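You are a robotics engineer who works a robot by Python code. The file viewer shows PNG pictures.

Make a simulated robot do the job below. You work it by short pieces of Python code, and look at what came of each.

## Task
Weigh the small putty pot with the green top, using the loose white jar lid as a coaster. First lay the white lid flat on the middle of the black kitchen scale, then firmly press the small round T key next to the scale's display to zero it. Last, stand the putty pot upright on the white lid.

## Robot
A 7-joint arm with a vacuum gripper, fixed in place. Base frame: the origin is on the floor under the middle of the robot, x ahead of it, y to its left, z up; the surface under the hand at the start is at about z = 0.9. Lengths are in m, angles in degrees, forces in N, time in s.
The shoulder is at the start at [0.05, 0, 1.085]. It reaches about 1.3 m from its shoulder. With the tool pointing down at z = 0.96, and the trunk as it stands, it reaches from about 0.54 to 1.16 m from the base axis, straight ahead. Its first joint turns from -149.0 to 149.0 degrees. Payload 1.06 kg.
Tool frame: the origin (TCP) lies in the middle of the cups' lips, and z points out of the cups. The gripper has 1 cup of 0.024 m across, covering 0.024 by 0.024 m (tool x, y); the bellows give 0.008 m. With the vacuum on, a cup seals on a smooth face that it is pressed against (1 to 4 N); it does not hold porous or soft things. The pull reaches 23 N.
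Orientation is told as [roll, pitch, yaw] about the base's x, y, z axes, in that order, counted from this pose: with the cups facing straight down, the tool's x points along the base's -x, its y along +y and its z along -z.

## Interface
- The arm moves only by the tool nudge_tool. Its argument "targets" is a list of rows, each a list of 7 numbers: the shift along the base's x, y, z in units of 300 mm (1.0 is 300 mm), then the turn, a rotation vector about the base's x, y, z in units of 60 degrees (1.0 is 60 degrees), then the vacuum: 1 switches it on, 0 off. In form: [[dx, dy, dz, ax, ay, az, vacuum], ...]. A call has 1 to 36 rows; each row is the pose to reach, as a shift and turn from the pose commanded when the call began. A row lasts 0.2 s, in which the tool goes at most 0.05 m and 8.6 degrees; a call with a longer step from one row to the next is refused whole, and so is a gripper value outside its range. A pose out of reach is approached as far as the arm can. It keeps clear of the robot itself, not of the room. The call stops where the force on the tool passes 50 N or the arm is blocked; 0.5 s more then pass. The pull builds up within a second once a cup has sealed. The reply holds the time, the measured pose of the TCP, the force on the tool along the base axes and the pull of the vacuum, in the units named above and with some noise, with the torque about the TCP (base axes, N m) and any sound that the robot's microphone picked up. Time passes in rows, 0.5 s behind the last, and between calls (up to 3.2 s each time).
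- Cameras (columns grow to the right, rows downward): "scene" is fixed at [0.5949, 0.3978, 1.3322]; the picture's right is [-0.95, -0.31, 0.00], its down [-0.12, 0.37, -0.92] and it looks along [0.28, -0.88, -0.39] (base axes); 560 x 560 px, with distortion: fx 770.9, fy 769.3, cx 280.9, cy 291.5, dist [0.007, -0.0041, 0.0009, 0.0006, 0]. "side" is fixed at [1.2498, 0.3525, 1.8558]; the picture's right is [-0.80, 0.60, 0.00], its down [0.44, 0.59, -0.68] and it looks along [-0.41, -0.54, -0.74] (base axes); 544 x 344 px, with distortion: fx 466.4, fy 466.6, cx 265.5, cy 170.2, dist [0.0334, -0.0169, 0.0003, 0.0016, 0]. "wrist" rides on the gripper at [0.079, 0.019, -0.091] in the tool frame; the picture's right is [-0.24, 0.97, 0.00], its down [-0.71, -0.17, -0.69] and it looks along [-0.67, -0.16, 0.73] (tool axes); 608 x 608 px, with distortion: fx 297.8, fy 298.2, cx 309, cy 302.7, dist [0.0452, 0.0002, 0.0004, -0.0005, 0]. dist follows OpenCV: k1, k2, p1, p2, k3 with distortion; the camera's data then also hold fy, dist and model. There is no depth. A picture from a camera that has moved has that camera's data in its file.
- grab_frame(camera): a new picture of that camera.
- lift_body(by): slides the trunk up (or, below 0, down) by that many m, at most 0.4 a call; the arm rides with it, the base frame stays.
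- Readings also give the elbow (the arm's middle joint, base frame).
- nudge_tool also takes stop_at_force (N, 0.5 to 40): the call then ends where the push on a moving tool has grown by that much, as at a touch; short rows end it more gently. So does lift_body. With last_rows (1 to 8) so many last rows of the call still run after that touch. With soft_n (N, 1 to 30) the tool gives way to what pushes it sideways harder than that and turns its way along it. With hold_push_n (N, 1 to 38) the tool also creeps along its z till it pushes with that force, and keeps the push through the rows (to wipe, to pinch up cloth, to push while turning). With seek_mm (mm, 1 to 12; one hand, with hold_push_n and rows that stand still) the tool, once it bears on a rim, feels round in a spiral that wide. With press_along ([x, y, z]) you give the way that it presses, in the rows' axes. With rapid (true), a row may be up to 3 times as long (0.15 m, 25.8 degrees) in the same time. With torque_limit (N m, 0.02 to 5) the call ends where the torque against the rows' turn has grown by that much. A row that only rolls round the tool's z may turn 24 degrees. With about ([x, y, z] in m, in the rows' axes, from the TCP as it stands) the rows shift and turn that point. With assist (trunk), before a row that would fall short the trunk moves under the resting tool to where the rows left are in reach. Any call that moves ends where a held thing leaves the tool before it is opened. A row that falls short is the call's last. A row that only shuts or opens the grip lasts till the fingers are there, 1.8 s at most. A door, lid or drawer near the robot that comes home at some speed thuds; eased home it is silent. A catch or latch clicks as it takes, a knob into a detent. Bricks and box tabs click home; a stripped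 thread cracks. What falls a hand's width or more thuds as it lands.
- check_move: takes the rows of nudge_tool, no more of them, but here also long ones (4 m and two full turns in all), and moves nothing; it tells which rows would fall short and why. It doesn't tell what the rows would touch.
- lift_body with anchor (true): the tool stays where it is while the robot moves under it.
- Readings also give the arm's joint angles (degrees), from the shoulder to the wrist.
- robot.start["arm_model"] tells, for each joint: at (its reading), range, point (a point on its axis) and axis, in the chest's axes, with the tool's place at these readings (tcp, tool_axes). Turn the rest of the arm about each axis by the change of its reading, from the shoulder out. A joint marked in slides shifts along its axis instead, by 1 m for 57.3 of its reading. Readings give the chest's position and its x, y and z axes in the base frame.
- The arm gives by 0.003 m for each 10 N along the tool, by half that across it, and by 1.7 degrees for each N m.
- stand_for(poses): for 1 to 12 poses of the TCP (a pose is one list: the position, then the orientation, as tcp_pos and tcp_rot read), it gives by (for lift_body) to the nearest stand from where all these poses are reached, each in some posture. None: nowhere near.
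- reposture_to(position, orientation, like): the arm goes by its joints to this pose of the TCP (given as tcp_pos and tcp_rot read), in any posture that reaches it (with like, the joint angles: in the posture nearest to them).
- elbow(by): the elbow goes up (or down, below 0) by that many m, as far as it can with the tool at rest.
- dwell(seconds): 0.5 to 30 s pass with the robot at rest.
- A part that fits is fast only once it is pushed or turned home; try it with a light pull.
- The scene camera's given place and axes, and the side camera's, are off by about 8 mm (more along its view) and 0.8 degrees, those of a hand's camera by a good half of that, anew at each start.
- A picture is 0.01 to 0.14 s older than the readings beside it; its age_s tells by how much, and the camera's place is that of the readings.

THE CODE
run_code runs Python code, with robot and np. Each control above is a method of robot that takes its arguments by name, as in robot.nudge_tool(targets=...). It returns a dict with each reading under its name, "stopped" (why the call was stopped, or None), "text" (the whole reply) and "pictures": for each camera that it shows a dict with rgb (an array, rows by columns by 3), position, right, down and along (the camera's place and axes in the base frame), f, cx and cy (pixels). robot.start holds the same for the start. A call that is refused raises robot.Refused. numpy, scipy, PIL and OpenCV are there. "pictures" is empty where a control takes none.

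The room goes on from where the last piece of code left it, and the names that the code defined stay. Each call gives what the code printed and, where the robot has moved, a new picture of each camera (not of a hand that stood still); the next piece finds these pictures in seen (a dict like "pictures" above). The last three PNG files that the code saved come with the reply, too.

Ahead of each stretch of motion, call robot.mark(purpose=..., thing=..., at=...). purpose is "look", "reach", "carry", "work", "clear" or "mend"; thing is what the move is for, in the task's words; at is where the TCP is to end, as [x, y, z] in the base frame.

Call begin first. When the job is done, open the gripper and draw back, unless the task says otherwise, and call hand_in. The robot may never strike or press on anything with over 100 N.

Request:
begin()

```text
The code runs in /workdir/runs/start0.
t: 0.0
tcp_pos: [0.8198, -0.4588, 1.2245]
tcp_rot: [0.0, -0.1, 0.0]
wrist_force: [0.0, -0.3, 0.8]
ft_torque: [0.0, -0.02, -0.01]
pull: 0.1
joint angles: [30.7, 110.4, 12.9, 14.4, 0.0, -110.4, -30.7]
elbow: [0.739, -0.4101, 1.3849]
trunk travel left (down, up): [-0.58, 0.13]
chest position: [-0.0003, -0.0009, 1.0847]
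chest axes: [[1.0, -0.0002, 0.0], [0.0002, 1.0, 0.0], [0.0, 0.0, 1.0]]
at 0 s; pictures: scene, wrist, side
```

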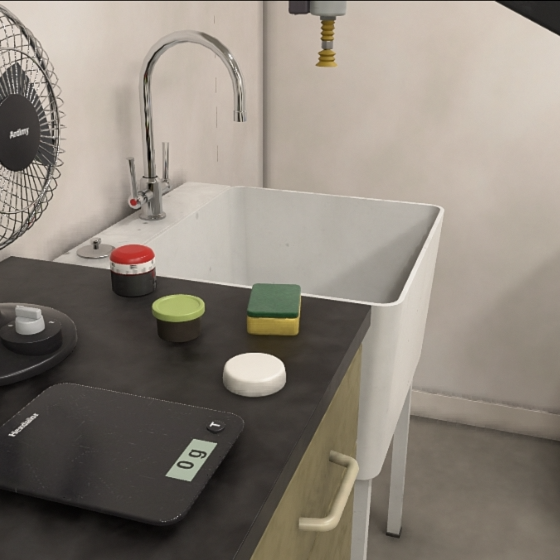

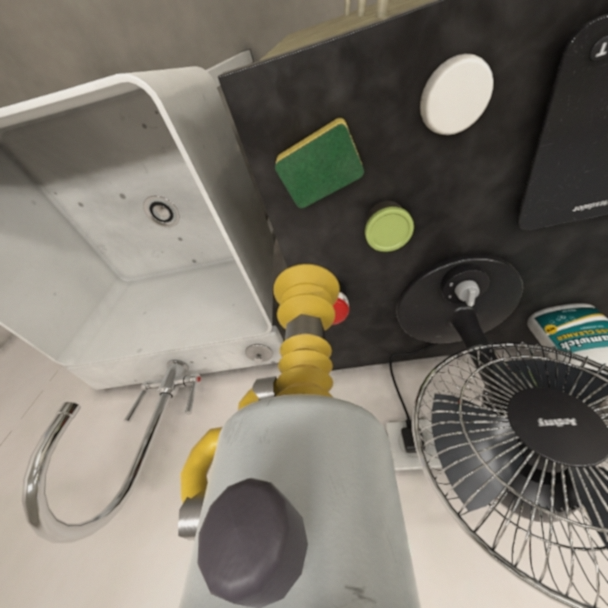

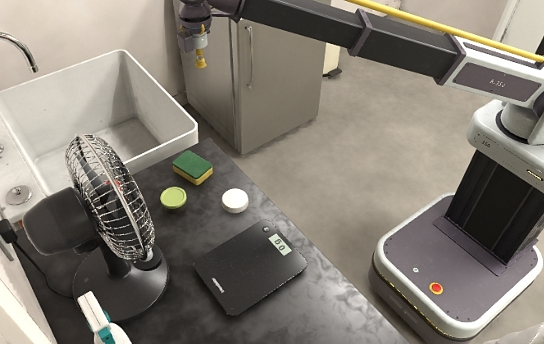

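```python
import cv2, json
from PIL import Image
S=robot.start
print({k:v for k,v in S.items() if k not in('pictures',)})
for k,p in S['pictures'].items():
    print(k,{a:b for a,b in p.items() if a!='rgb'})
def crop(p,box,s,name):
    im=Image.fromarray(np.asarray(p['rgb']).astype(np.uint8)).crop(box)
    im=im.resize((im.width*s,im.height*s),Image.BICUBIC); im.save(name)
P0=S['pictures']
crop(P0['scene'],(0,230,320,550),3,'a.png')
crop(P0['side'],(140,140,320,320),6,'b.png')
crop(P0['wrist'],(340,0,608,270),4,'c.png')
```

```text
{'stopped': None, 'text': 't: 0.0\ntcp_pos: [0.8198, -0.4588, 1.2245]\ntcp_rot: [0.0, -0.1, 0.0]\nwrist_force: [0.0, -0.3, 0.8]\nft_torque: [0.0, -0.02, -0.01]\npull: 0.1\njoint angles: [30.7, 110.4, 12.9, 14.4, 0.0, -110.4, -30.7]\nelbow: [0.739, -0.4101, 1.3849]\ntrunk travel left (down, up): [-0.58, 0.13]\nchest position: [-0.0003, -0.0009, 1.0847]\nchest axes: [[1.0, -0.0002, 0.0], [0.0002, 1.0, 0.0], [0.0, 0.0, 1.0]]', 't': 0.0, 'tcp_pos': [0.8198, -0.4588, 1.2245], 'tcp_rot': [0.0, -0.1, 0.0], 'wrist_force': [0.0, -0.3, 0.8], 'ft_torque': [0.0, -0.02, -0.01], 'pull': 0.1, 'joint angles': [30.7, 110.4, 12.9, 14.4, 0.0, -110.4, -30.7], 'elbow': [0.739, -0.4101, 1.3849], 'trunk travel left (down, up)': [-0.58, 0.13], 'chest position': [-0.0003, -0.0009, 1.0847], 'chest axes': [[1.0, -0.0002, 0.0], [0.0002, 1.0, 0.0], [0.0, 0.0, 1.0]], 'arm_model': {'at': [30.74, 110.39, 12.9, 14.36, 0.0, -110.4, -30.72], 'range': [[-147.0, 147.0], [38.0, 138.0], [0.0, 18.0], [0.0, 18.0], [-164.0, 164.0], [-115.0, 115.0], [-172.0, 172.0]], 'point': [[0.05, 0.0, -0.1299], [0.05, 0.0, 0.0001], [0.5214, -0.2803, 0.204], [0.7394, -0.4099, 0.2983], [0.7394, -0.4099, 0.2983], [0.82, -0.4578, 0.3332], [0.82, -0.4578, 0.2682]], 'axis': [[0.0, 0.0, -1.0], [-0.5111,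 -0.8595, 0.0], [0.8056, -0.479, 0.3485], [0.8056, -0.479, 0.3485], [0.8056, -0.479, 0.3485], [-0.5111, -0.8595, 0.0], [0.0, 0.0, -1.0]], 'slides': [False, False, True, True, False, False, False], 'tcp': [0.82, -0.4578, 0.1402], 'tool_axes': [[-1.0, 0.0002, 0.0], [0.0002, 1.0, 0.0], [0.0, 0.0, -1.0]]}}
scene {'position': array([0.5949, 0.3978, 1.3322]), 'right': array([-0.9512, -0.3087,  0.    ]), 'down': array([-0.1189,  0.3664, -0.9228]), 'along': array([ 0.2849, -0.8778, -0.3852]), 'f': 770.9, 'cx': 280.9, 'cy': 291.5, 'fy': 769.3, 'dist': array([ 0.007 , -0.0041,  0.0009,  0.0006,  0.    ]), 'model': 'radial', 'age_s': 0.04}
wrist {'position': array([ 0.7408, -0.4397,  1.315 ]), 'right': array([ 0.2362,  0.9718, -0.0016]), 'down': array([ 0.7091, -0.1713,  0.6841]), 'along': array([ 0.6645, -0.1627, -0.7294]), 'f': 297.8, 'cx': 309.0, 'cy': 302.7, 'fy': 298.2, 'dist': array([ 0.0452,  0.0002,  0.0004, -0.0005,  0.    ]), 'model': 'radial', 'age_s': 0.036}
side {'position': array([1.2498, 0.3525, 1.8558]), 'right': array([-0.7991,  0.6012,  0.    ]), 'down': array([ 0.4425,  0.5882, -0.6769]), 'along': array([-0.407 , -0.5409, -0.736 ]), 'f': 466.4, 'cx': 265.5, 'cy': 170.2, 'fy': 466.6, 'dist': array([ 0.0334, -0.0169,  0.0003,  0.0016,  0.    ]), 'model': 'radial', 'age_s': 0.041}
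at 0 s; pictures: a.png, b.png, c.png
```

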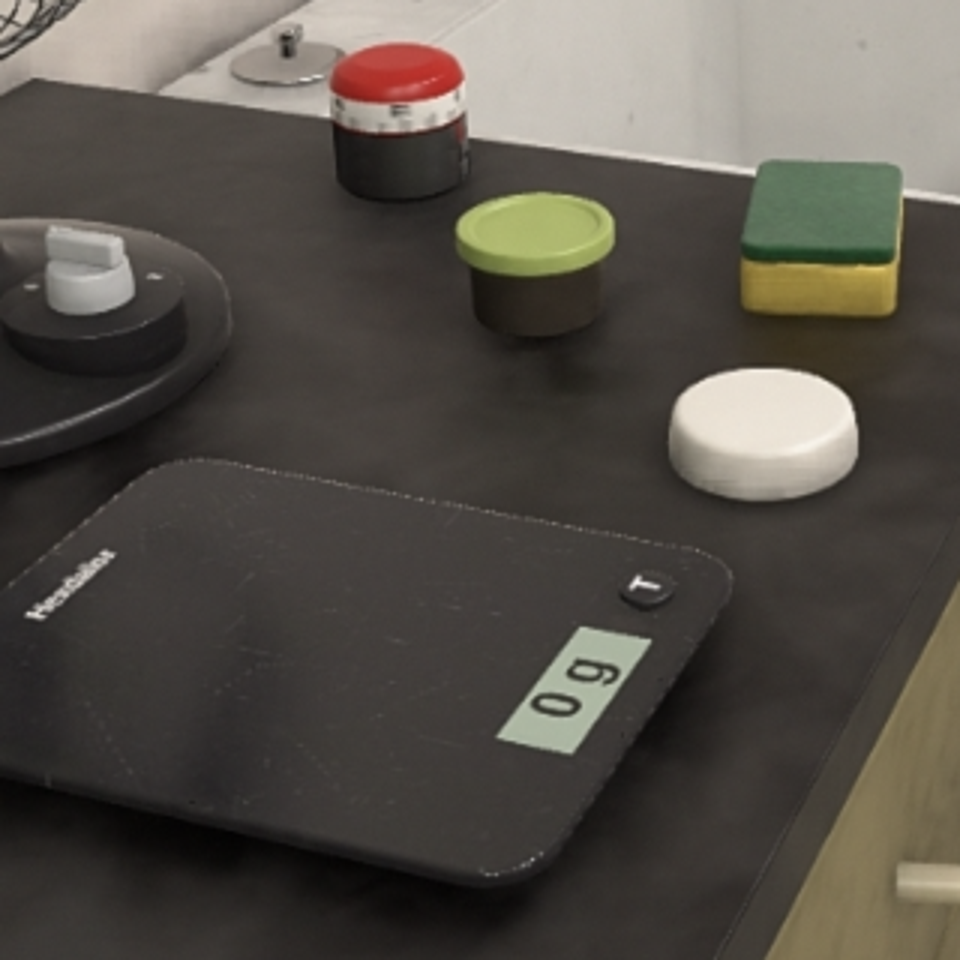

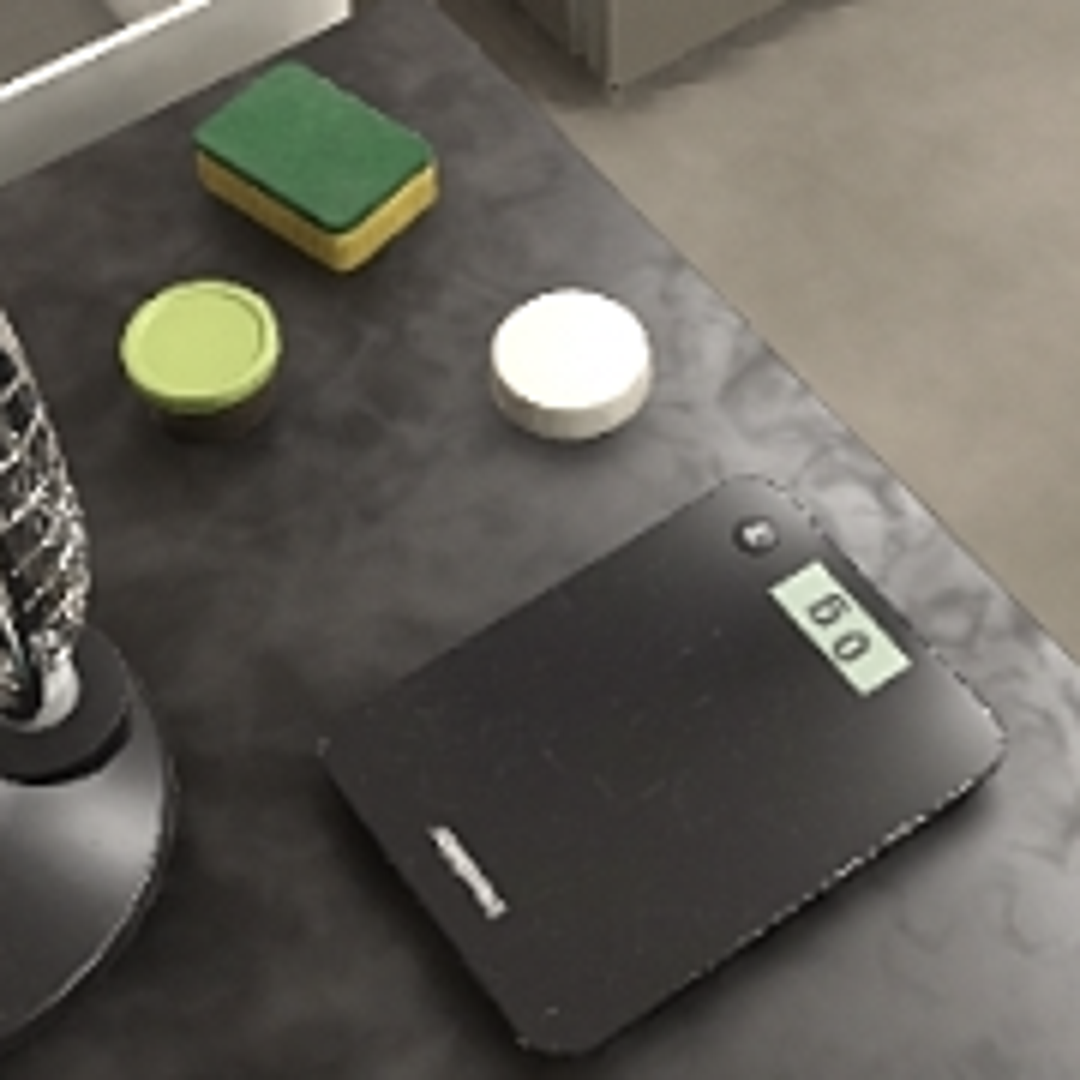

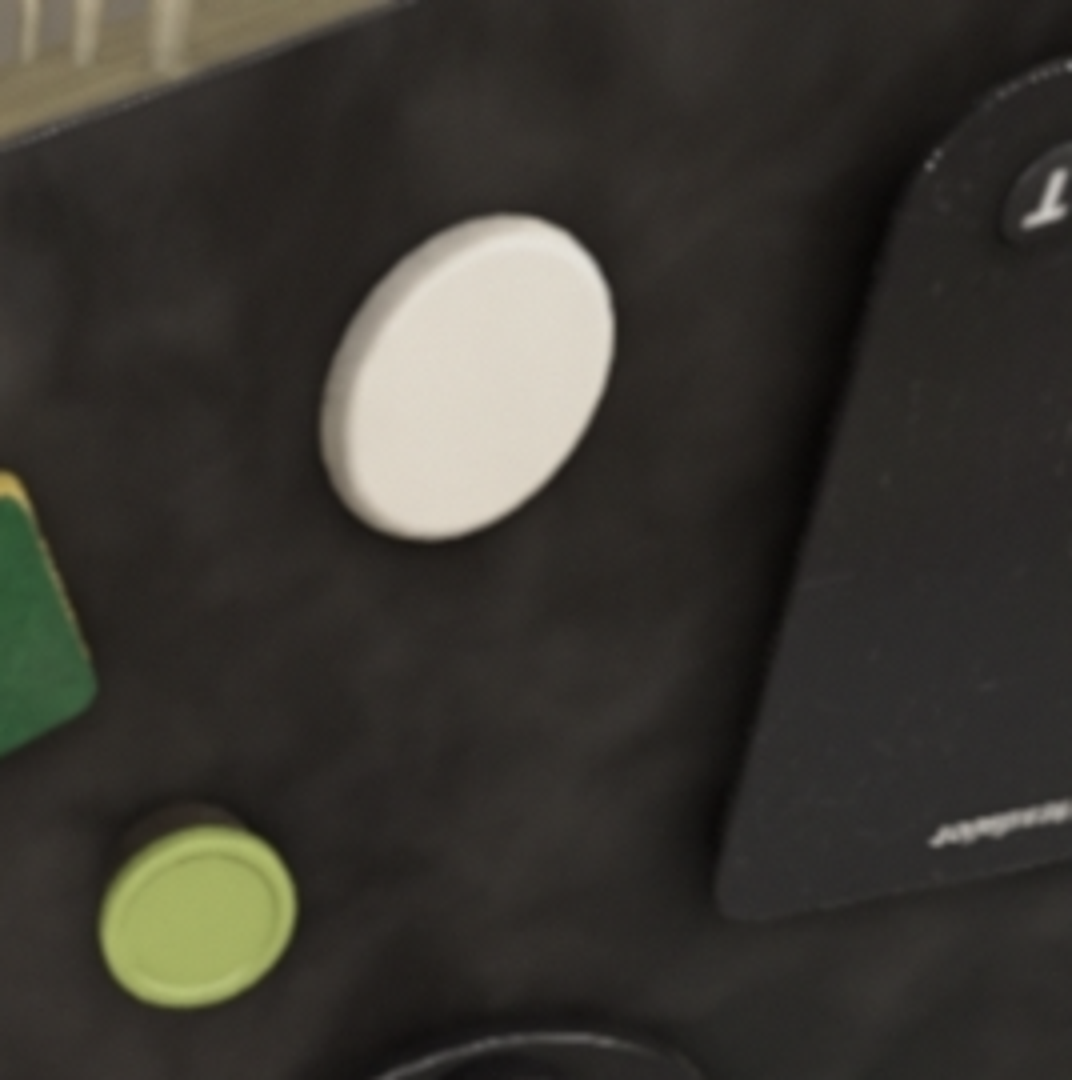

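```python
def K(p): return np.array([[p['f'],0,p['cx']],[0,p.get('fy',p['f']),p['cy']],[0,0,1]])
def Rm(p): return np.array([p['right'],p['down'],p['along']],float)
def ray(p,uv):
    x=cv2.undistortPoints(np.array([[uv]],float),K(p),np.array(p['dist'],float))[0,0]
    d=Rm(p).T@np.array([x[0],x[1],1]); return np.array(p['position'],float),d/np.linalg.norm(d)
def proj(p,X):
    X=np.atleast_2d(np.array(X,float)); Xc=(X-p['position'])@Rm(p).T
    return cv2.projectPoints(Xc,np.zeros(3),np.zeros(3),K(p),np.array(p['dist'],float))[0][:,0]
def onz(p,uv,z):
    o,d=ray(p,uv); return o+d*(z-o[2])/d[2]
def tri(obs):
    A=np.zeros((3,3));b=np.zeros(3)
    for p,uv in obs:
        o,d=ray(p,uv);M=np.eye(3)-np.outer(d,d);A+=M;b+=M@o
    X=np.linalg.solve(A,b)
    return X,[np.round(proj(p,X)[0]-uv,1) for p,uv in obs]
def un(box,s): return lambda u,v:(box[0]+(u+.5)/s-.5,box[1]+(v+.5)/s-.5)
a=un((0,230),3);b=un((140,140),6);c=un((340,0),4)
sc,sd,w0=P0['scene'],P0['side'],P0['wrist']
np.set_printoptions(precision=4,suppress=True)
F={'lid':[(sc,a(763,413)),(sd,b(571,351)),(w0,c(480,385))],
'pot':[(sc,a(536,226)),(sd,b(201,338)),(w0,c(198,922))],
'T':[(sc,a(646,584)),(sd,b(757,533)),(w0,c(1052,200))],
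'logo_r':[(sc,a(111,553)),(sd,b(436,829)),(w0,c(932,838))],
'd1':[(sc,a(580,627)),(sd,b(769,589))],
'd2':[(sc,a(652,639)),(sd,b(819,560))],
'd3':[(sc,a(573,754)),(sd,b(912,665))],
'd4':[(sc,a(497,738)),(sd,b(864,696))],
'tcp':[(sc,(327,66)),(sd,(201.5,66))]}
for k,o in F.items(): print(k,*tri(o))
```

```text
lid [ 0.8499 -0.3009  0.927 ] [array([2.3, 4.3]), array([ 2.3, -1.7]), array([-2.4, 11.8])]
pot [ 0.9798 -0.3847  0.9475] [array([0.9, 4.9]), array([ 2.3, -1.2]), array([-1. ,  7.1])]
T [ 0.8453 -0.1768  0.9301] [array([1.7, 4.9]), array([ 1.8, -2. ]), array([-4.7, 11.8])]
logo_r [ 1.0201 -0.1422  0.9273] [array([0.1, 6. ]), array([ 2.4, -2. ]), array([-2.7,  6.8])]
d1 [ 0.8619 -0.1541  0.9281] [array([-2.2,  2.2]), array([ 0. , -1.2])]
d2 [ 0.8376 -0.1528  0.9292] [array([-2.4,  2.5]), array([ 0.1, -1.4])]
d3 [ 0.838  -0.0936  0.9277] [array([-3.2,  3.3]), array([-0. , -1.7])]
d4 [ 0.8617 -0.0938  0.9277] [array([-3.1,  3.2]), array([-0. , -1.7])]
tcp [ 0.8221 -0.4582  1.2311] [array([-2.6,  3. ]), array([ 0.6, -1.8])]
at 0 s; pictures: none, as the robot has not moved
```

```python
print(tri([(sc,(19,133)),(w0,(557,423))]))
crop(sc,(270,0,380,90),10,'a.png')
crop(sd,(150,0,260,90),10,'b.png')
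crop(w0,(240,240,380,420),6,'c.png')
print(proj(w0,S['tcp_pos']),proj(sc,S['tcp_pos']),proj(sd,S['tcp_pos']))
```

```text
(array([ 1.0907, -0.2692,  1.1754]), [array([1.7, 3.5]), array([2.2, 4.2])])
[[309.5955 296.275 ]] [[326.351   75.1255]] [[203.1145  66.1396]]
at 0 s; pictures: a.png, b.png, c.png
```

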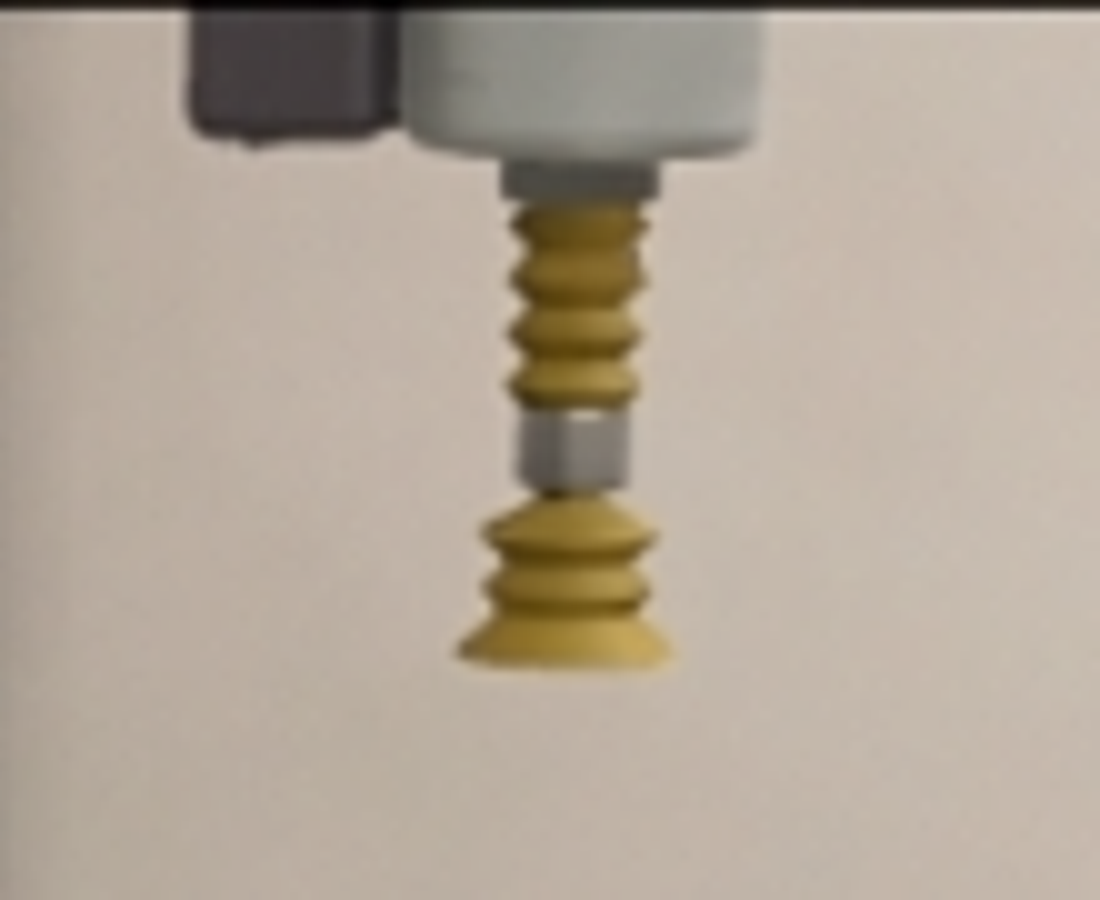

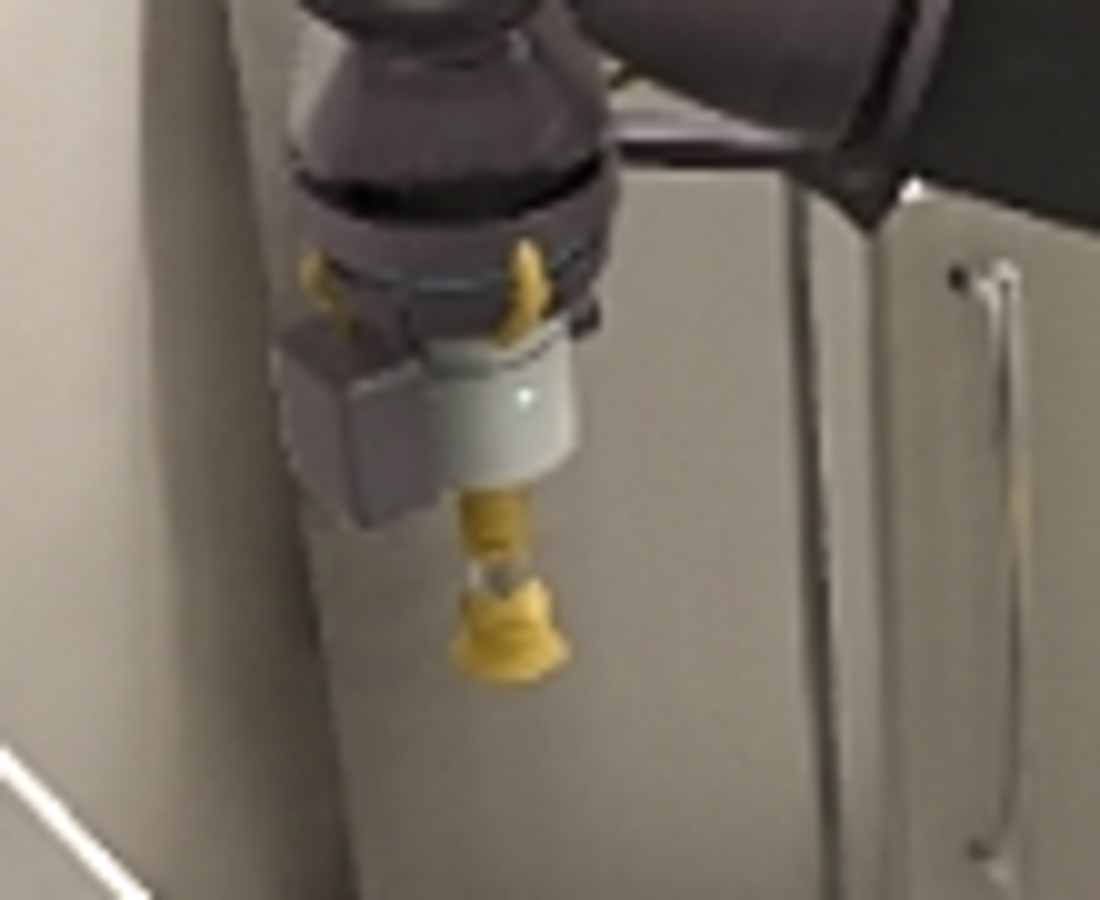

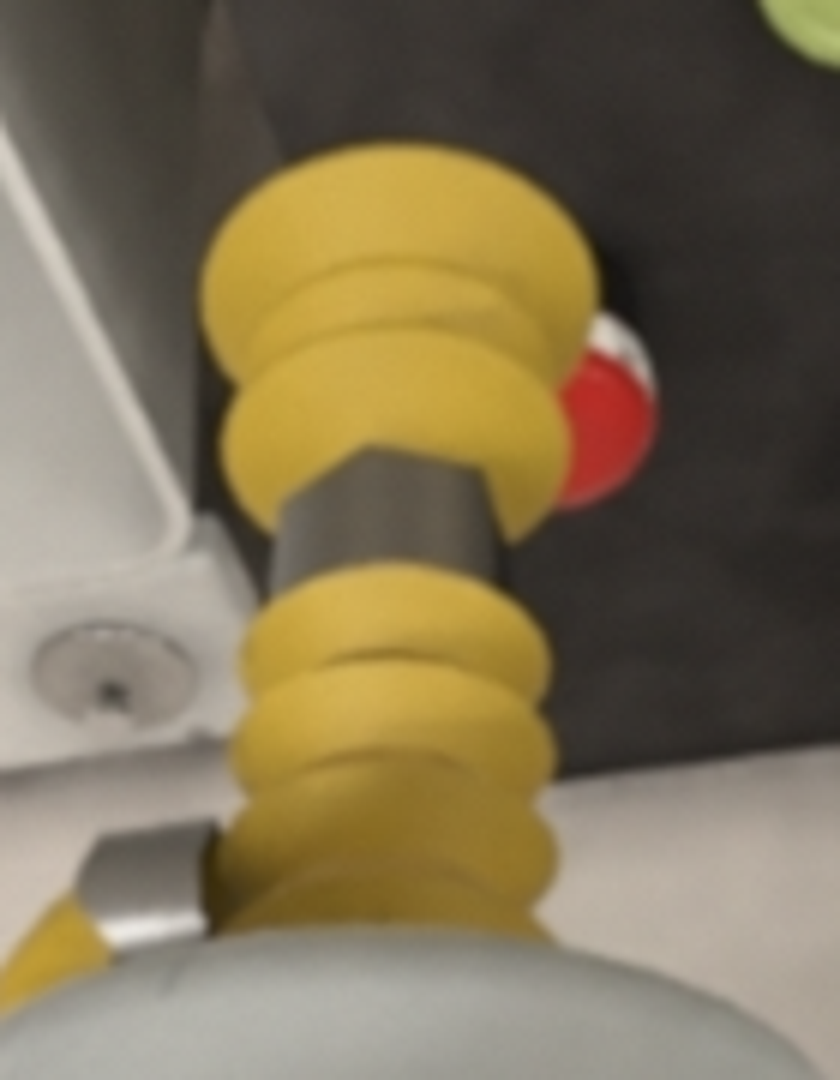

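```python
cmd=np.array([0.82,-0.4588,1.2247])
LOG=[]
def rows_path(pts,vac,vmax=0.04,smooth=True):
    # pts: dense polyline (relative); eased timing
    pts=np.array(pts,float); s=np.r_[0,np.cumsum(np.linalg.norm(np.diff(pts,axis=0),axis=1))]
    n=max(2,int(np.ceil(s[-1]*(1.5 if smooth else 1)/vmax)))
    t=np.arange(1,n+1)/n
    if smooth: t=3*t*t-2*t**3
    q=np.stack([np.interp(t*s[-1],s,pts[:,i]) for i in range(3)],1)
    return [[*(p/0.3),0,0,0,vac] for p in q]
def bez(*c):
    c=np.array(c,float); out=[]
    for t in np.linspace(0,1,80):
        q=c.copy()
        while len(q)>1: q=q[:-1]*(1-t)+q[1:]*t
        out.append(q[0])
    return np.array(out)
def go(ctrl,vac,vmax=0.04,smooth=True,**kw):
    global cmd
    rows=rows_path(bez(cmd,*ctrl)-cmd,vac,vmax,smooth)
    r=robot.nudge_tool(targets=[[float(x) for x in w] for w in rows],**kw)
    cmd=np.array(ctrl[-1],float) if not r['stopped'] else np.array(r['tcp_pos'])
    LOG.append(r); print(r['text']); return r
tgt=[0.848,-0.301,0.985]
print(robot.check_move(targets=[[*((np.array(tgt)-cmd)/.3),0,0,0,0]])['text'])
robot.mark(purpose='reach',thing='white jar lid',at=tgt)
r=go([[0.848,-0.301,1.10],tgt],0,0.045)
print(r['pictures'].keys())
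```

```text
every row is in reach
t: 2.4
tcp_pos: [0.847, -0.2983, 0.9829]
tcp_rot: [0.0, -0.1, 0.0]
wrist_force: [-0.5, 0.8, 0.1]
ft_torque: [0.0, 0.02, 0.02]
pull: 0.2
joint angles: [20.6, 96.1, 10.1, 11.5, 0.0, -96.1, -20.6]
elbow: [0.7555, -0.267, 1.1664]
joints allow a turn about the tool's z of: [190.0, -150.0]
trunk travel left (down, up): [-0.58, 0.13]
chest position: [-0.0002, -0.0009, 1.0847]
chest axes: [[1.0, 0.0, -0.0001], [0.0, 1.0, 0.0], [0.0001, 0.0, 1.0]]
dict_keys([])
at 2 s; pictures: scene, wrist, side
```

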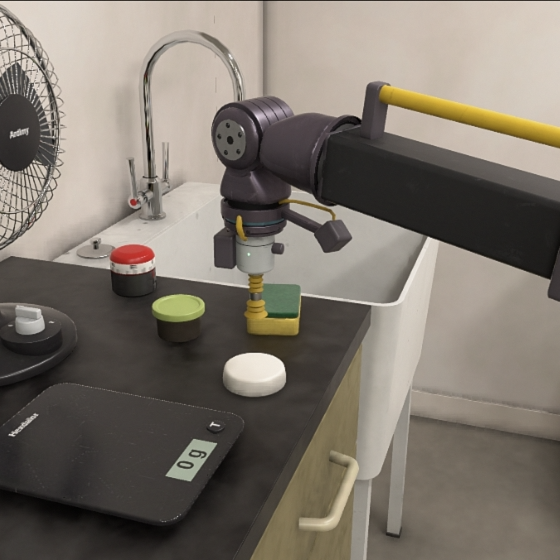

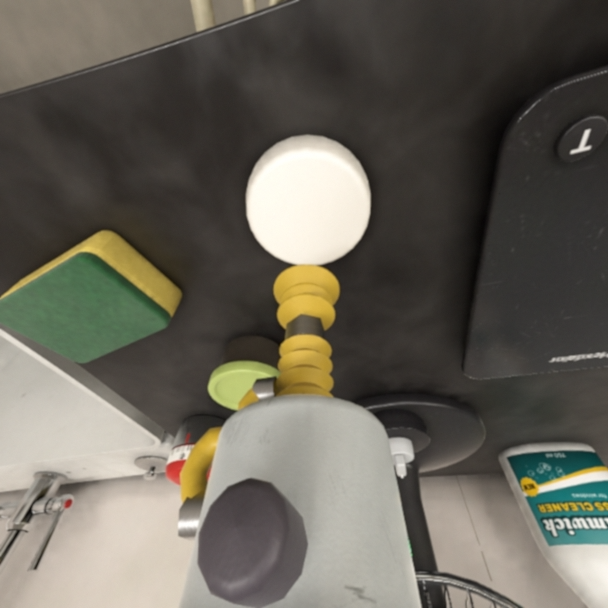

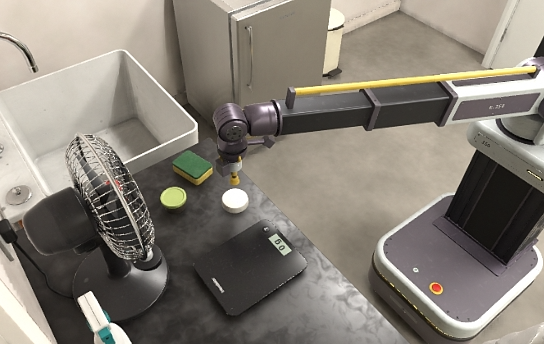

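```python
def grab(n=4,cams=('scene','side','wrist')):
    out={};tp=[]
    for cn in cams:
        ims=[];ps=[]
        for i in range(n):
            g=robot.grab_frame(camera=cn); p=g['pictures'][cn]; ims.append(np.asarray(p['rgb'],float)); ps.append(p)
            if 'tcp_pos' in g: tp.append(g['tcp_pos'])
        p=dict(p); p['rgb']=np.mean(ims,0)
        for k in('position','right','down','along'): p[k]=np.mean([q[k] for q in ps],0)
        out[cn]=p
    print(g['text']); 
    if tp: out['tcp']=np.mean(tp,0); print(out['tcp'],np.std(tp,0))
    return out
print({a_:b_ for a_,b_ in seen['wrist'].items() if a_!='rgb'})
P1=grab(3)
print({a_:b_ for a_,b_ in P1['wrist'].items() if a_!='rgb'})
crop(P1['scene'],(200,280,320,400),8,'a.png')
crop(P1['side'],(200,150,280,230),12,'b.png')
crop(P1['wrist'],(220,110,400,340),5,'c.png')
```

```text
{'position': array([ 0.7706, -0.2809,  1.0732]), 'right': array([0.2365, 0.9716, 0.0001]), 'down': array([ 0.7081, -0.1724,  0.6847]), 'along': array([ 0.6654, -0.1619, -0.7288]), 'f': 297.8, 'cx': 309.0, 'cy': 302.7, 'fy': 298.2, 'dist': array([ 0.0452,  0.0002,  0.0004, -0.0005,  0.    ]), 'model': 'radial', 'age_s': 0.047}
taken
{'position': array([ 0.7706, -0.2809,  1.0732]), 'right': array([0.2365, 0.9716, 0.0001]), 'down': array([ 0.7081, -0.1724,  0.6847]), 'along': array([ 0.6654, -0.1619, -0.7288]), 'f': 297.8, 'cx': 309.0, 'cy': 302.7, 'fy': 298.2, 'dist': array([ 0.0452,  0.0002,  0.0004, -0.0005,  0.    ]), 'model': 'radial', 'age_s': 0.047}
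at 2 s; pictures: a.png, b.png, c.png
```

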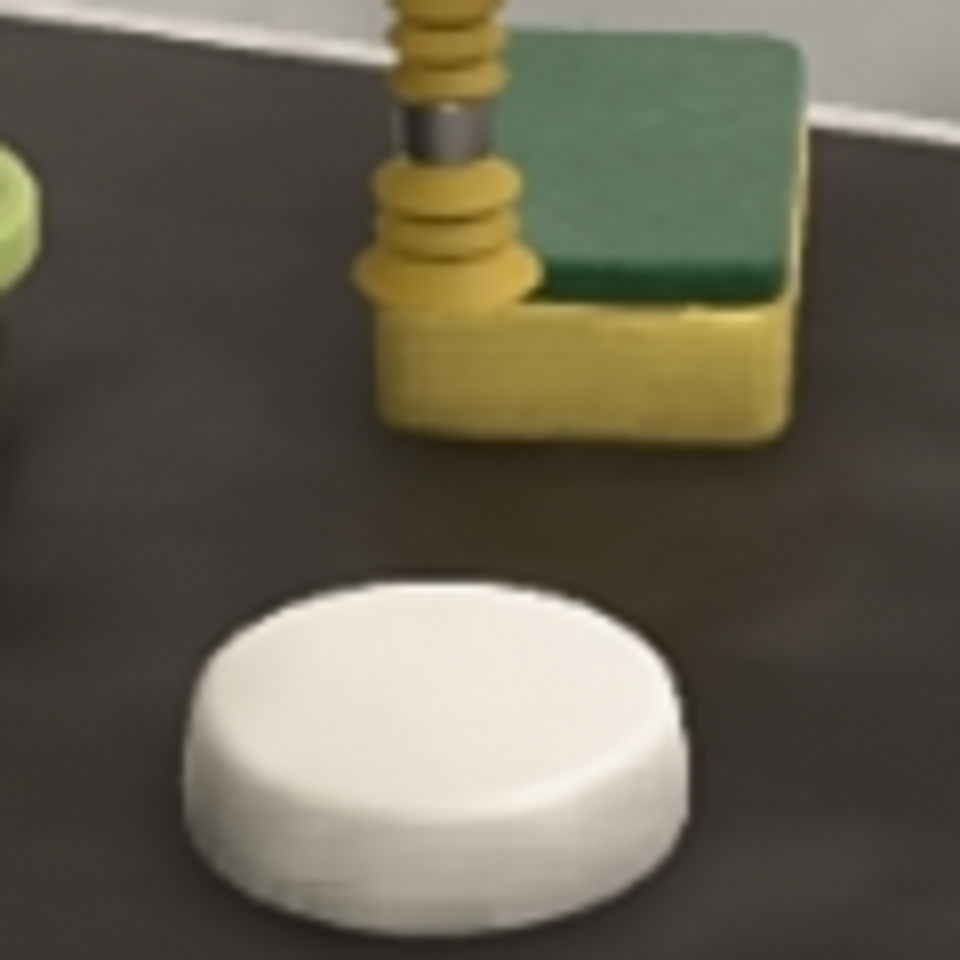

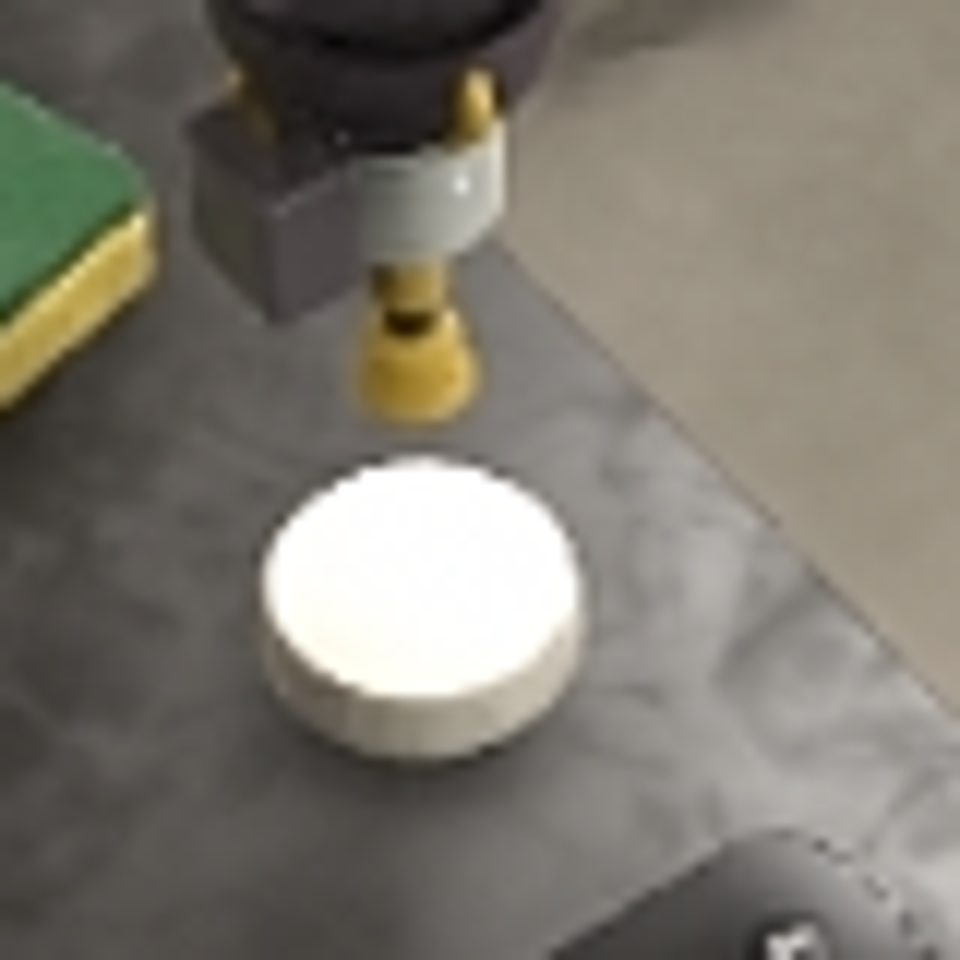

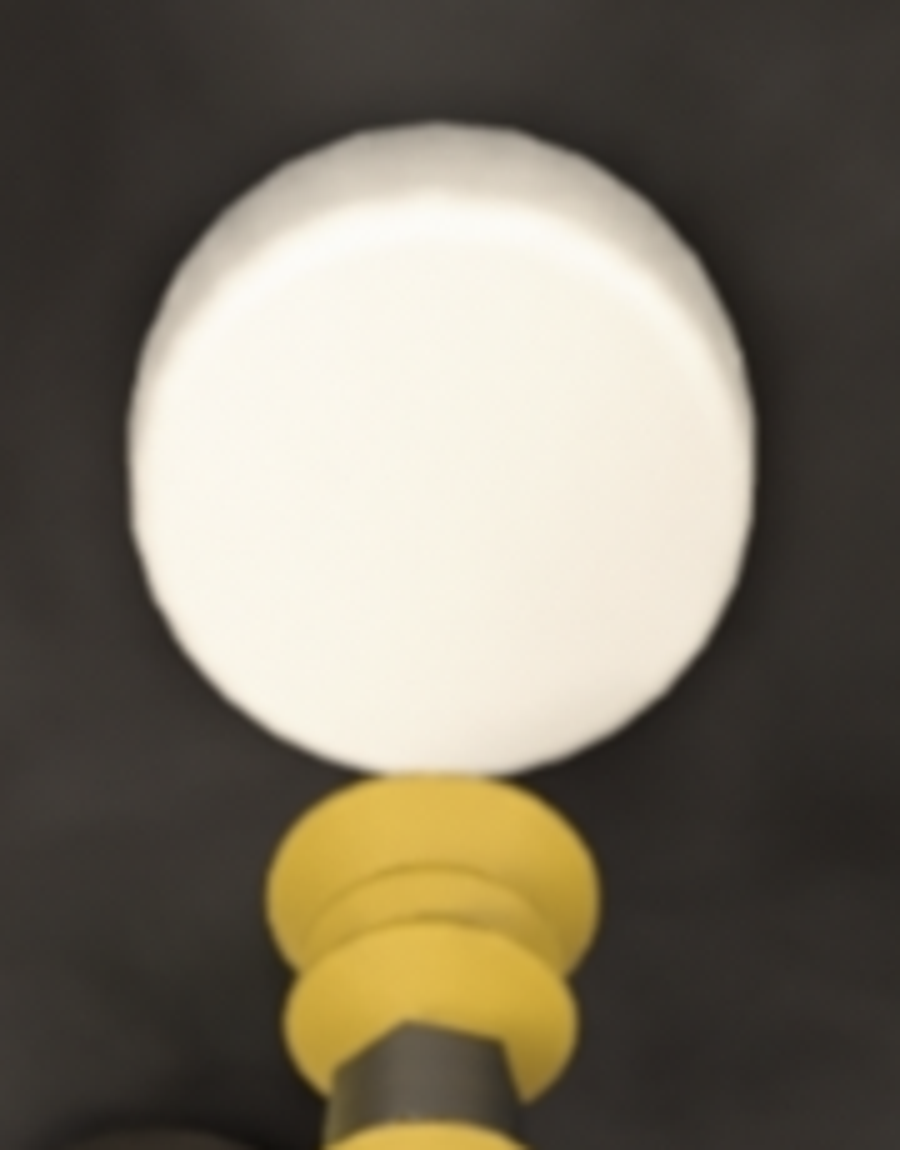

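```python
def tile(items,name,half=16,s=12,gamma=0.7,ncol=3):
    ts=[]
    for p,(u,v) in items:
        im=np.asarray(p['rgb'],float); im=255*(im/255)**gamma
        u0,v0=int(round(u))-half,int(round(v))-half
        t=np.array(Image.fromarray(im.astype(np.uint8)).crop((u0,v0,u0+2*half,v0+2*half)).resize((2*half*s,2*half*s),Image.BICUBIC))
        cu,cv_=int(round((u-u0+.5)*s-.5)),int(round((v-v0+.5)*s-.5))
        cv2.drawMarker(t,(cu,cv_),(255,0,0),cv2.MARKER_CROSS,10,1)
        cv2.putText(t,f'{u:.1f},{v:.1f}',(3,14),cv2.FONT_HERSHEY_SIMPLEX,.5,(0,255,255),1)
        t[-1]=255;t[:,-1]=255;ts.append(t)
    while len(ts)%ncol: ts.append(np.zeros_like(ts[0]))
    Image.fromarray(np.vstack([np.hstack(ts[i:i+ncol]) for i in range(0,len(ts),ncol)])).save(name)
w1=P1['wrist'];sc1=P1['scene'];sd1=P1['side']
tile([(sc1,a(646,584)),(sd1,b(757,533)),(w0,c(1052,200)),(w1,(583,142)),(sc1,a(111,553)),(sd1,b(436,829)),(w0,c(932,838)),(w1,(549,360))],'a.png',half=16,s=10,ncol=4)
def cropg(p,box,s,name,g=0.55):
    q=dict(p);q['rgb']=np.clip(255*(np.asarray(p['rgb'],float)/140)**0.9,0,255);crop(q,box,s,name)
cropg(w1,(440,50,608,400),3,'b.png')
cropg(sc1,(0,370,260,540),5,'c.png')
```

```text
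at 2 s; pictures: a.png, b.png, c.png
```

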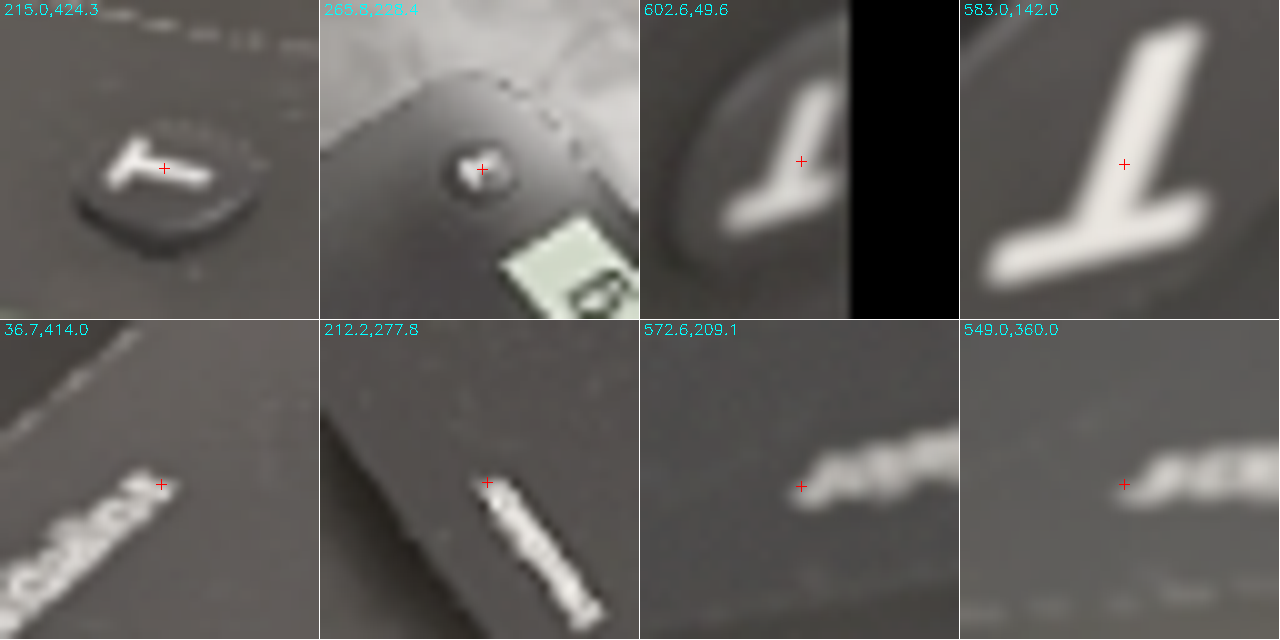

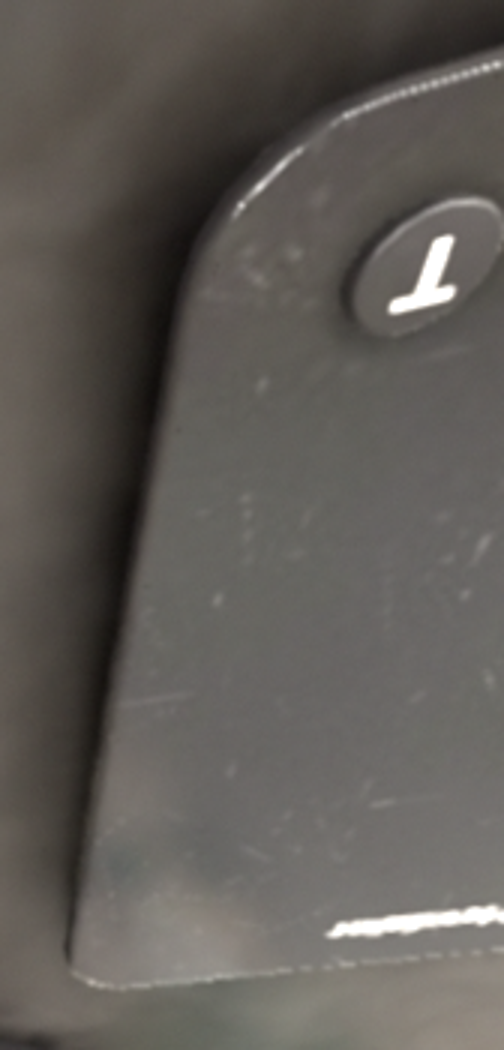

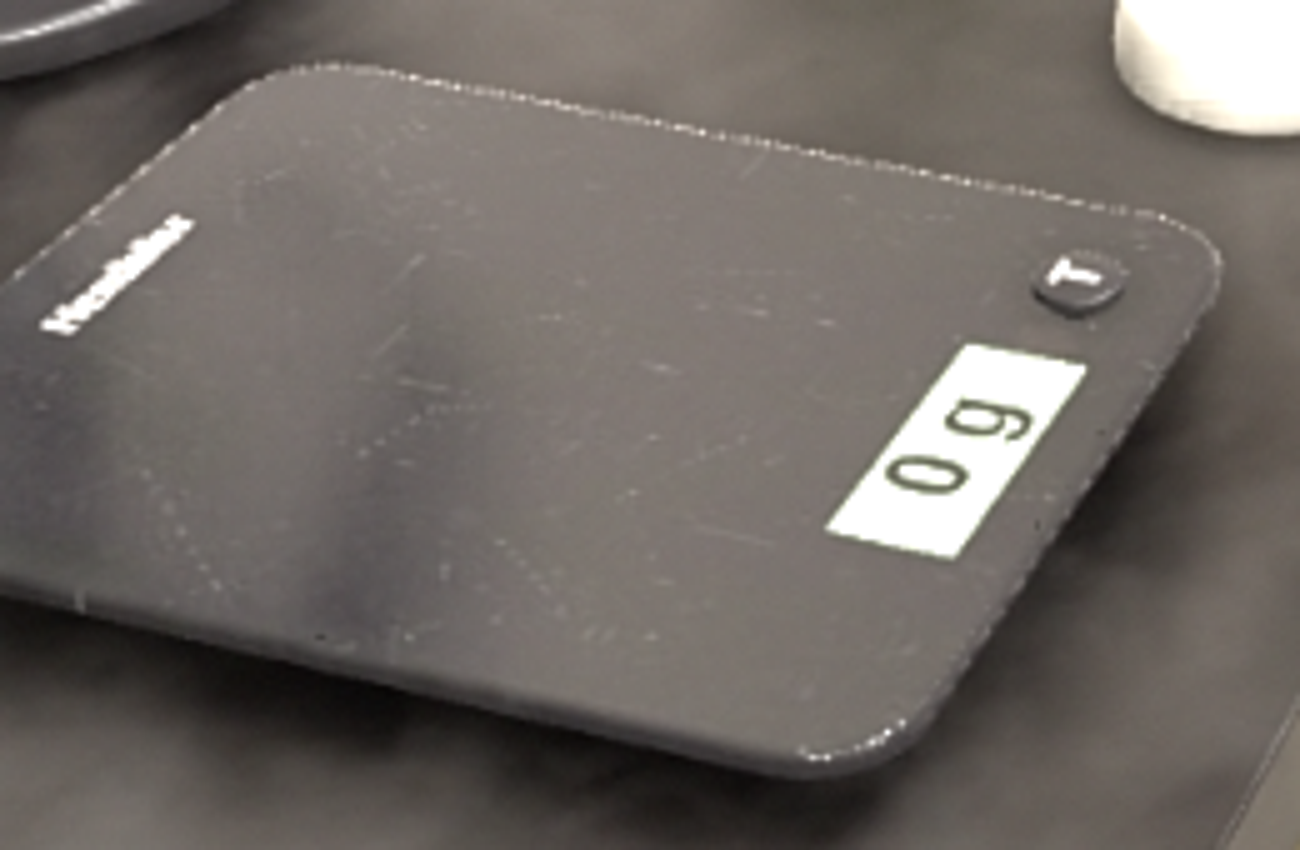

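```python
from scipy.optimize import least_squares
from scipy.spatial.transform import Rotation as Rot
from scipy.ndimage import map_coordinates
def edge_pts(p,cen,rmin,rmax,chan,angs):
    im=chan(np.asarray(p['rgb'],float)); out=[]
    for an in np.radians(angs):
        rr=np.arange(rmin,rmax,0.1); v=map_coordinates(im,[cen[1]+rr*np.sin(an),cen[0]+rr*np.cos(an)],order=3)
        g=-np.gradient(v); i=np.argmax(g)
        lo,hi=max(0,i-15),min(len(g),i+16); w=np.clip(g[lo:hi],0,None); r_=np.sum(w*rr[lo:hi])/w.sum()
        out.append([cen[0]+r_*np.cos(an),cen[1]+r_*np.sin(an)])
    return np.array(out)
gray=lambda im:np.minimum(im.mean(2),165)
yel=lambda im:np.clip(im[...,0]-im[...,2],0,110)
grn=lambda im:np.clip(im[...,1],0,140)
A=np.arange(0,360,10)
E=[] # (shape, camname, pic, pts)
E+= [('lid','scene',sc1,edge_pts(sc1,(254,374),15,38,gray,A)),
('lid','side',sd,edge_pts(sd,(235,200),9,17,gray,A)),
('lid','wrist',w0,edge_pts(w0,(457,94),25,50,gray,A)),
('lid','wrist',w1,edge_pts(w1,(308,199),50,75,gray,np.r_[np.arange(115,426,10)]))]
cupE=edge_pts(w1,(306.3,290),15,42,lambda im:np.minimum(im[...,0],170),np.r_[np.arange(165,235,8),np.arange(310,380,8)])
cupE=np.vstack([cupE,edge_pts(w0,(306.3,290),15,42,lambda im:np.minimum(im[...,0],170),np.arange(240,310,8))])
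E+=[('pot','scene',sc1,edge_pts(sc1,(178.3,307.5),9,32,grn,A)),
('pot','side',sd1,edge_pts(sd1,(173,197.3),8,17,grn,A)),
('pot','wrist',w0,edge_pts(w0,(389,229),18,30,grn,A)),
('pot','wrist',w1,edge_pts(w1,(245,385),18,42,grn,np.arange(130,310,10)))]
PT={'Tj':[('scene',sc1,(211.4,423.8)),('wrist',w0,(600.5,53.6)),('wrist',w1,(580.6,149.6))],
'Tc':[('scene',sc1,(215.0,424.4)),('side',sd1,(265.7,228.5)),('wrist',w0,(602.4,48.7)),('wrist',w1,(583.7,140.6))],
'logo':[('scene',sc1,(36.3,413.9)),('side',sd1,(212.5,277.8)),('wrist',w0,(572.6,209.1)),('wrist',w1,(549,360))],
'fan':[('scene',sc1,(19,133)),('wrist',w0,(557,423))]}
for k in('d1','d2','d3','d4'): PT[k]=[('scene',sc,F[k][0][1]),('side',sd,F[k][1][1])]
# wrist cam -> tcp, from nominal mount
Rw0=Rm(w0); offs=[]
Rt=np.diag([-1,1,-1.])
tcp_in_cam=Rm(w1)@(Rot.from_euler('xyz',[0,-0.1,0],degrees=True).as_matrix()@Rt@-np.array([0.079,0.019,-0.091]))
def tcp_of(w): return w['position']+Rm(w).T@tcp_in_cam
print(tcp_of(w0),tcp_of(w1))
TC=[('scene',sc,w0,un((270,0),10)(565,655)),('side',sd,w0,un((150,0),10)(511,650)),
    ('scene',sc,w1,un((200,280),8)(447,272)),('side',sd,w1,un((200,150),12)(419,378))]
def corr(p,d):
    q=dict(p);R=Rm(p);q['position']=p['position']+R.T@d[:3];R2=Rot.from_rotvec(d[3:]).as_matrix()@R
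    q['right'],q['down'],q['along']=R2;return q
th=np.linspace(0,2*np.pi,90,endpoint=False);C=np.c_[np.cos(th),np.sin(th),0*th]
ND=np.c_[np.cos(np.linspace(0,2*np.pi,360)),np.sin(np.linspace(0,2*np.pi,360))]
def sil(p,circs,pts):
    q=proj(p,np.vstack([np.array(c_[:3])+c_[3]*C for c_ in circs]));h=(q@ND.T).max(0)
    return (pts@ND.T-h).max(1)
SH={'lid':[0.85,-0.30,0.92,0.033,0.017],'pot':[0.98,-0.385,0.94,0.032,0.008]}
def circs(k,s):
    x,y,z,r_,h=s
    if k.startswith('lid'): return [(x,y,z,r_-0.003),(x,y,z-0.002,r_-0.001),(x,y,z-h,r_)]
    return [(x,y,z,r_-0.001),(x,y,z-0.001,r_),(x,y,z-h,r_)]
def BA():
    names=list(PT);shn=list(SH)
    x0=np.r_[np.zeros(18),0.0125,np.concatenate([tri([(p,uv) for _,p,uv in PT[k]])[0] for k in names]),np.concatenate([SH[k] for k in shn])]
    def unpack(x):
        D={'scene':x[:6],'side':x[6:12],'wrist':x[12:18]};n=19+3*len(names)
        return D,x[18],dict(zip(names,x[19:n].reshape(-1,3))),dict(zip(shn,x[n:].reshape(-1,5)))
    def res(x,v=False):
        D,rc,X,Sx=unpack(x);o={}
        for k,m in(('scene',1),('side',1),('wrist',.6)): o['pr'+k]=D[k]/(m*np.r_[.005,.005,.009,[np.radians(.6)]*3])
        o['rc']=np.array([(rc-.0122)/.0005])
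        for k in names: o[k]=np.concatenate([proj(corr(p,D[cn]),X[k])[0]-uv for cn,p,uv in PT[k]])/.5
        o['tcp']=np.concatenate([proj(corr(p,D[cn]),tcp_of(w))[0]-uv for cn,p,w,uv in TC])/.6
        o['cup']=sil(corr(w1,D['wrist']),[(*tcp_of(w1),rc)],cupE)/2
        for i,(k,cn,p,pts) in enumerate(E): o[f'{k}{cn}{i}']=sil(corr(p,D[cn]),circs(k,Sx[k]),pts)/1.
        if v: print({k:round(float(np.sqrt(np.mean(e**2))),2) for k,e in o.items()})
        return np.concatenate(list(o.values()))
    s=least_squares(res,x0,x_scale=0.001,loss='soft_l1',f_scale=2);res(s.x,True)
    sig=np.sqrt(np.diag(np.linalg.pinv(s.jac.T@s.jac)))
    out=unpack(s.x);sg=unpack(sig)
    print(out[0],out[1])
    for j in(2,3):
        for k in out[j]: print(k,out[j][k],'+-',sg[j][k])
    return out
D,rc,X,Sx=BA()
```

```text
[ 0.8199 -0.4588  1.2241] [ 0.8498 -0.2999  0.9823]
{'prscene': 0.69, 'prside': 0.33, 'prwrist': 0.87, 'rc': 0.93, 'Tj': 0.31, 'Tc': 0.32, 'logo': 0.55, 'fan': 0.59, 'd1': 0.31, 'd2': 0.05, 'd3': 0.45, 'd4': 0.33, 'tcp': 0.59, 'cup': 0.08, 'lidscene0': 0.25, 'lidside1': 1.09, 'lidwrist2': 0.27, 'lidwrist3': 0.44, 'potscene4': 0.16, 'potside5': 0.54, 'potwrist6': 0.19, 'potwrist7': 0.22}
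{'scene': array([-0.0018,  0.0039, -0.009 ,  0.0108, -0.0023, -0.0005]), 'side': array([ 0.0007, -0.0021,  0.0024,  0.0058, -0.0029, -0.    ]), 'wrist': array([ 0.0018,  0.0011,  0.0083,  0.005 ,  0.0042, -0.0047])} 0.012666736785136905
Tj [ 0.8512 -0.1744  0.9205] +- [0.0006 0.0005 0.0008]
Tc [ 0.8476 -0.1744  0.9204] +- [0.0006 0.0005 0.0008]
logo [ 1.0243 -0.1405  0.9186] +- [0.0008 0.0007 0.0008]
fan [ 1.0981 -0.2713  1.1676] +- [0.001  0.0011 0.0008]
d1 [ 0.8599 -0.1502  0.9174] +- [0.0009 0.0015 0.0014]
d2 [ 0.8353 -0.1493  0.9185] +- [0.0009 0.0015 0.0014]
d3 [ 0.8356 -0.0898  0.9177] +- [0.001  0.0015 0.0015]
d4 [ 0.8596 -0.0898  0.9178] +- [0.001  0.0014 0.0015]
lid [ 0.8527 -0.3001  0.9185  0.035   0.0181] +- [0.0005 0.0003 0.0007 0.0002 0.0006]
pot [ 0.9824 -0.3839  0.9402  0.0327  0.0091] +- [0.0007 0.0006 0.0008 0.0003 0.0005]
at 2 s; pictures: none, as the robot has not moved
```

```python
def top(p,z,xr,yr,s=2500,gain=140):
    xs=np.arange(xr[1],xr[0],-1/s);ys=np.arange(yr[1],yr[0],-1/s)
    G=np.stack([*np.meshgrid(xs,ys,indexing='ij'),np.full((len(xs),len(ys)),z)],-1)
    uv=proj(p,G.reshape(-1,3)).reshape(len(xs),len(ys),2).astype(np.float32)
    im=cv2.remap(np.asarray(p['rgb'],np.float32),uv[...,0],uv[...,1],cv2.INTER_CUBIC)
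    return np.clip(im*255/gain,0,255).astype(np.uint8)
scC=corr(sc1,D['scene']);sdC=corr(sd1,D['side']);w1C=corr(w1,D['wrist'])
ims=[top(p,0.918,(0.80,1.08),(-0.23,-0.01)) for p in(scC,sdC,w1C)]
Image.fromarray(np.hstack(ims)).save('a.png')
cc=un((0,370),5)
for nm,pts in dict(far=[(430,80),(700,131),(1000,188)],front=[(1190,330),(1080,497),(960,670)],near=[(20,574),(400,664),(740,745)],back=[(20,272),(200,122)]).items():
    print(nm,[onz(scC,cc(*q),0.918)[:2] for q in pts])
bb=un((440,50),3)
print([onz(w1C,bb(*q),0.918)[:2] for q in[(490,66),(380,103),(170,350),(125,620),(80,900),(200,980),(480,953)]])
```

```text
far [array([ 1.0078, -0.205 ]), array([ 0.9437, -0.2038]), array([ 0.8758, -0.2024])]
front [array([ 0.8215, -0.1669]), array([ 0.8215, -0.1121]), array([ 0.8224, -0.0622])]
near [array([ 0.9864, -0.0362]), array([ 0.9115, -0.0352]), array([ 0.8485, -0.0342])]
back [array([ 1.0447, -0.116 ]), array([ 1.0441, -0.1753])]
[array([ 0.8238, -0.1752]), array([ 0.8242, -0.1869]), array([ 0.8504, -0.207 ]), array([ 0.9034, -0.2061]), array([ 0.9965, -0.2051]), array([ 1.0443, -0.168 ]), array([ 1.0456, -0.0988])]
at 2 s; pictures: a.png
```

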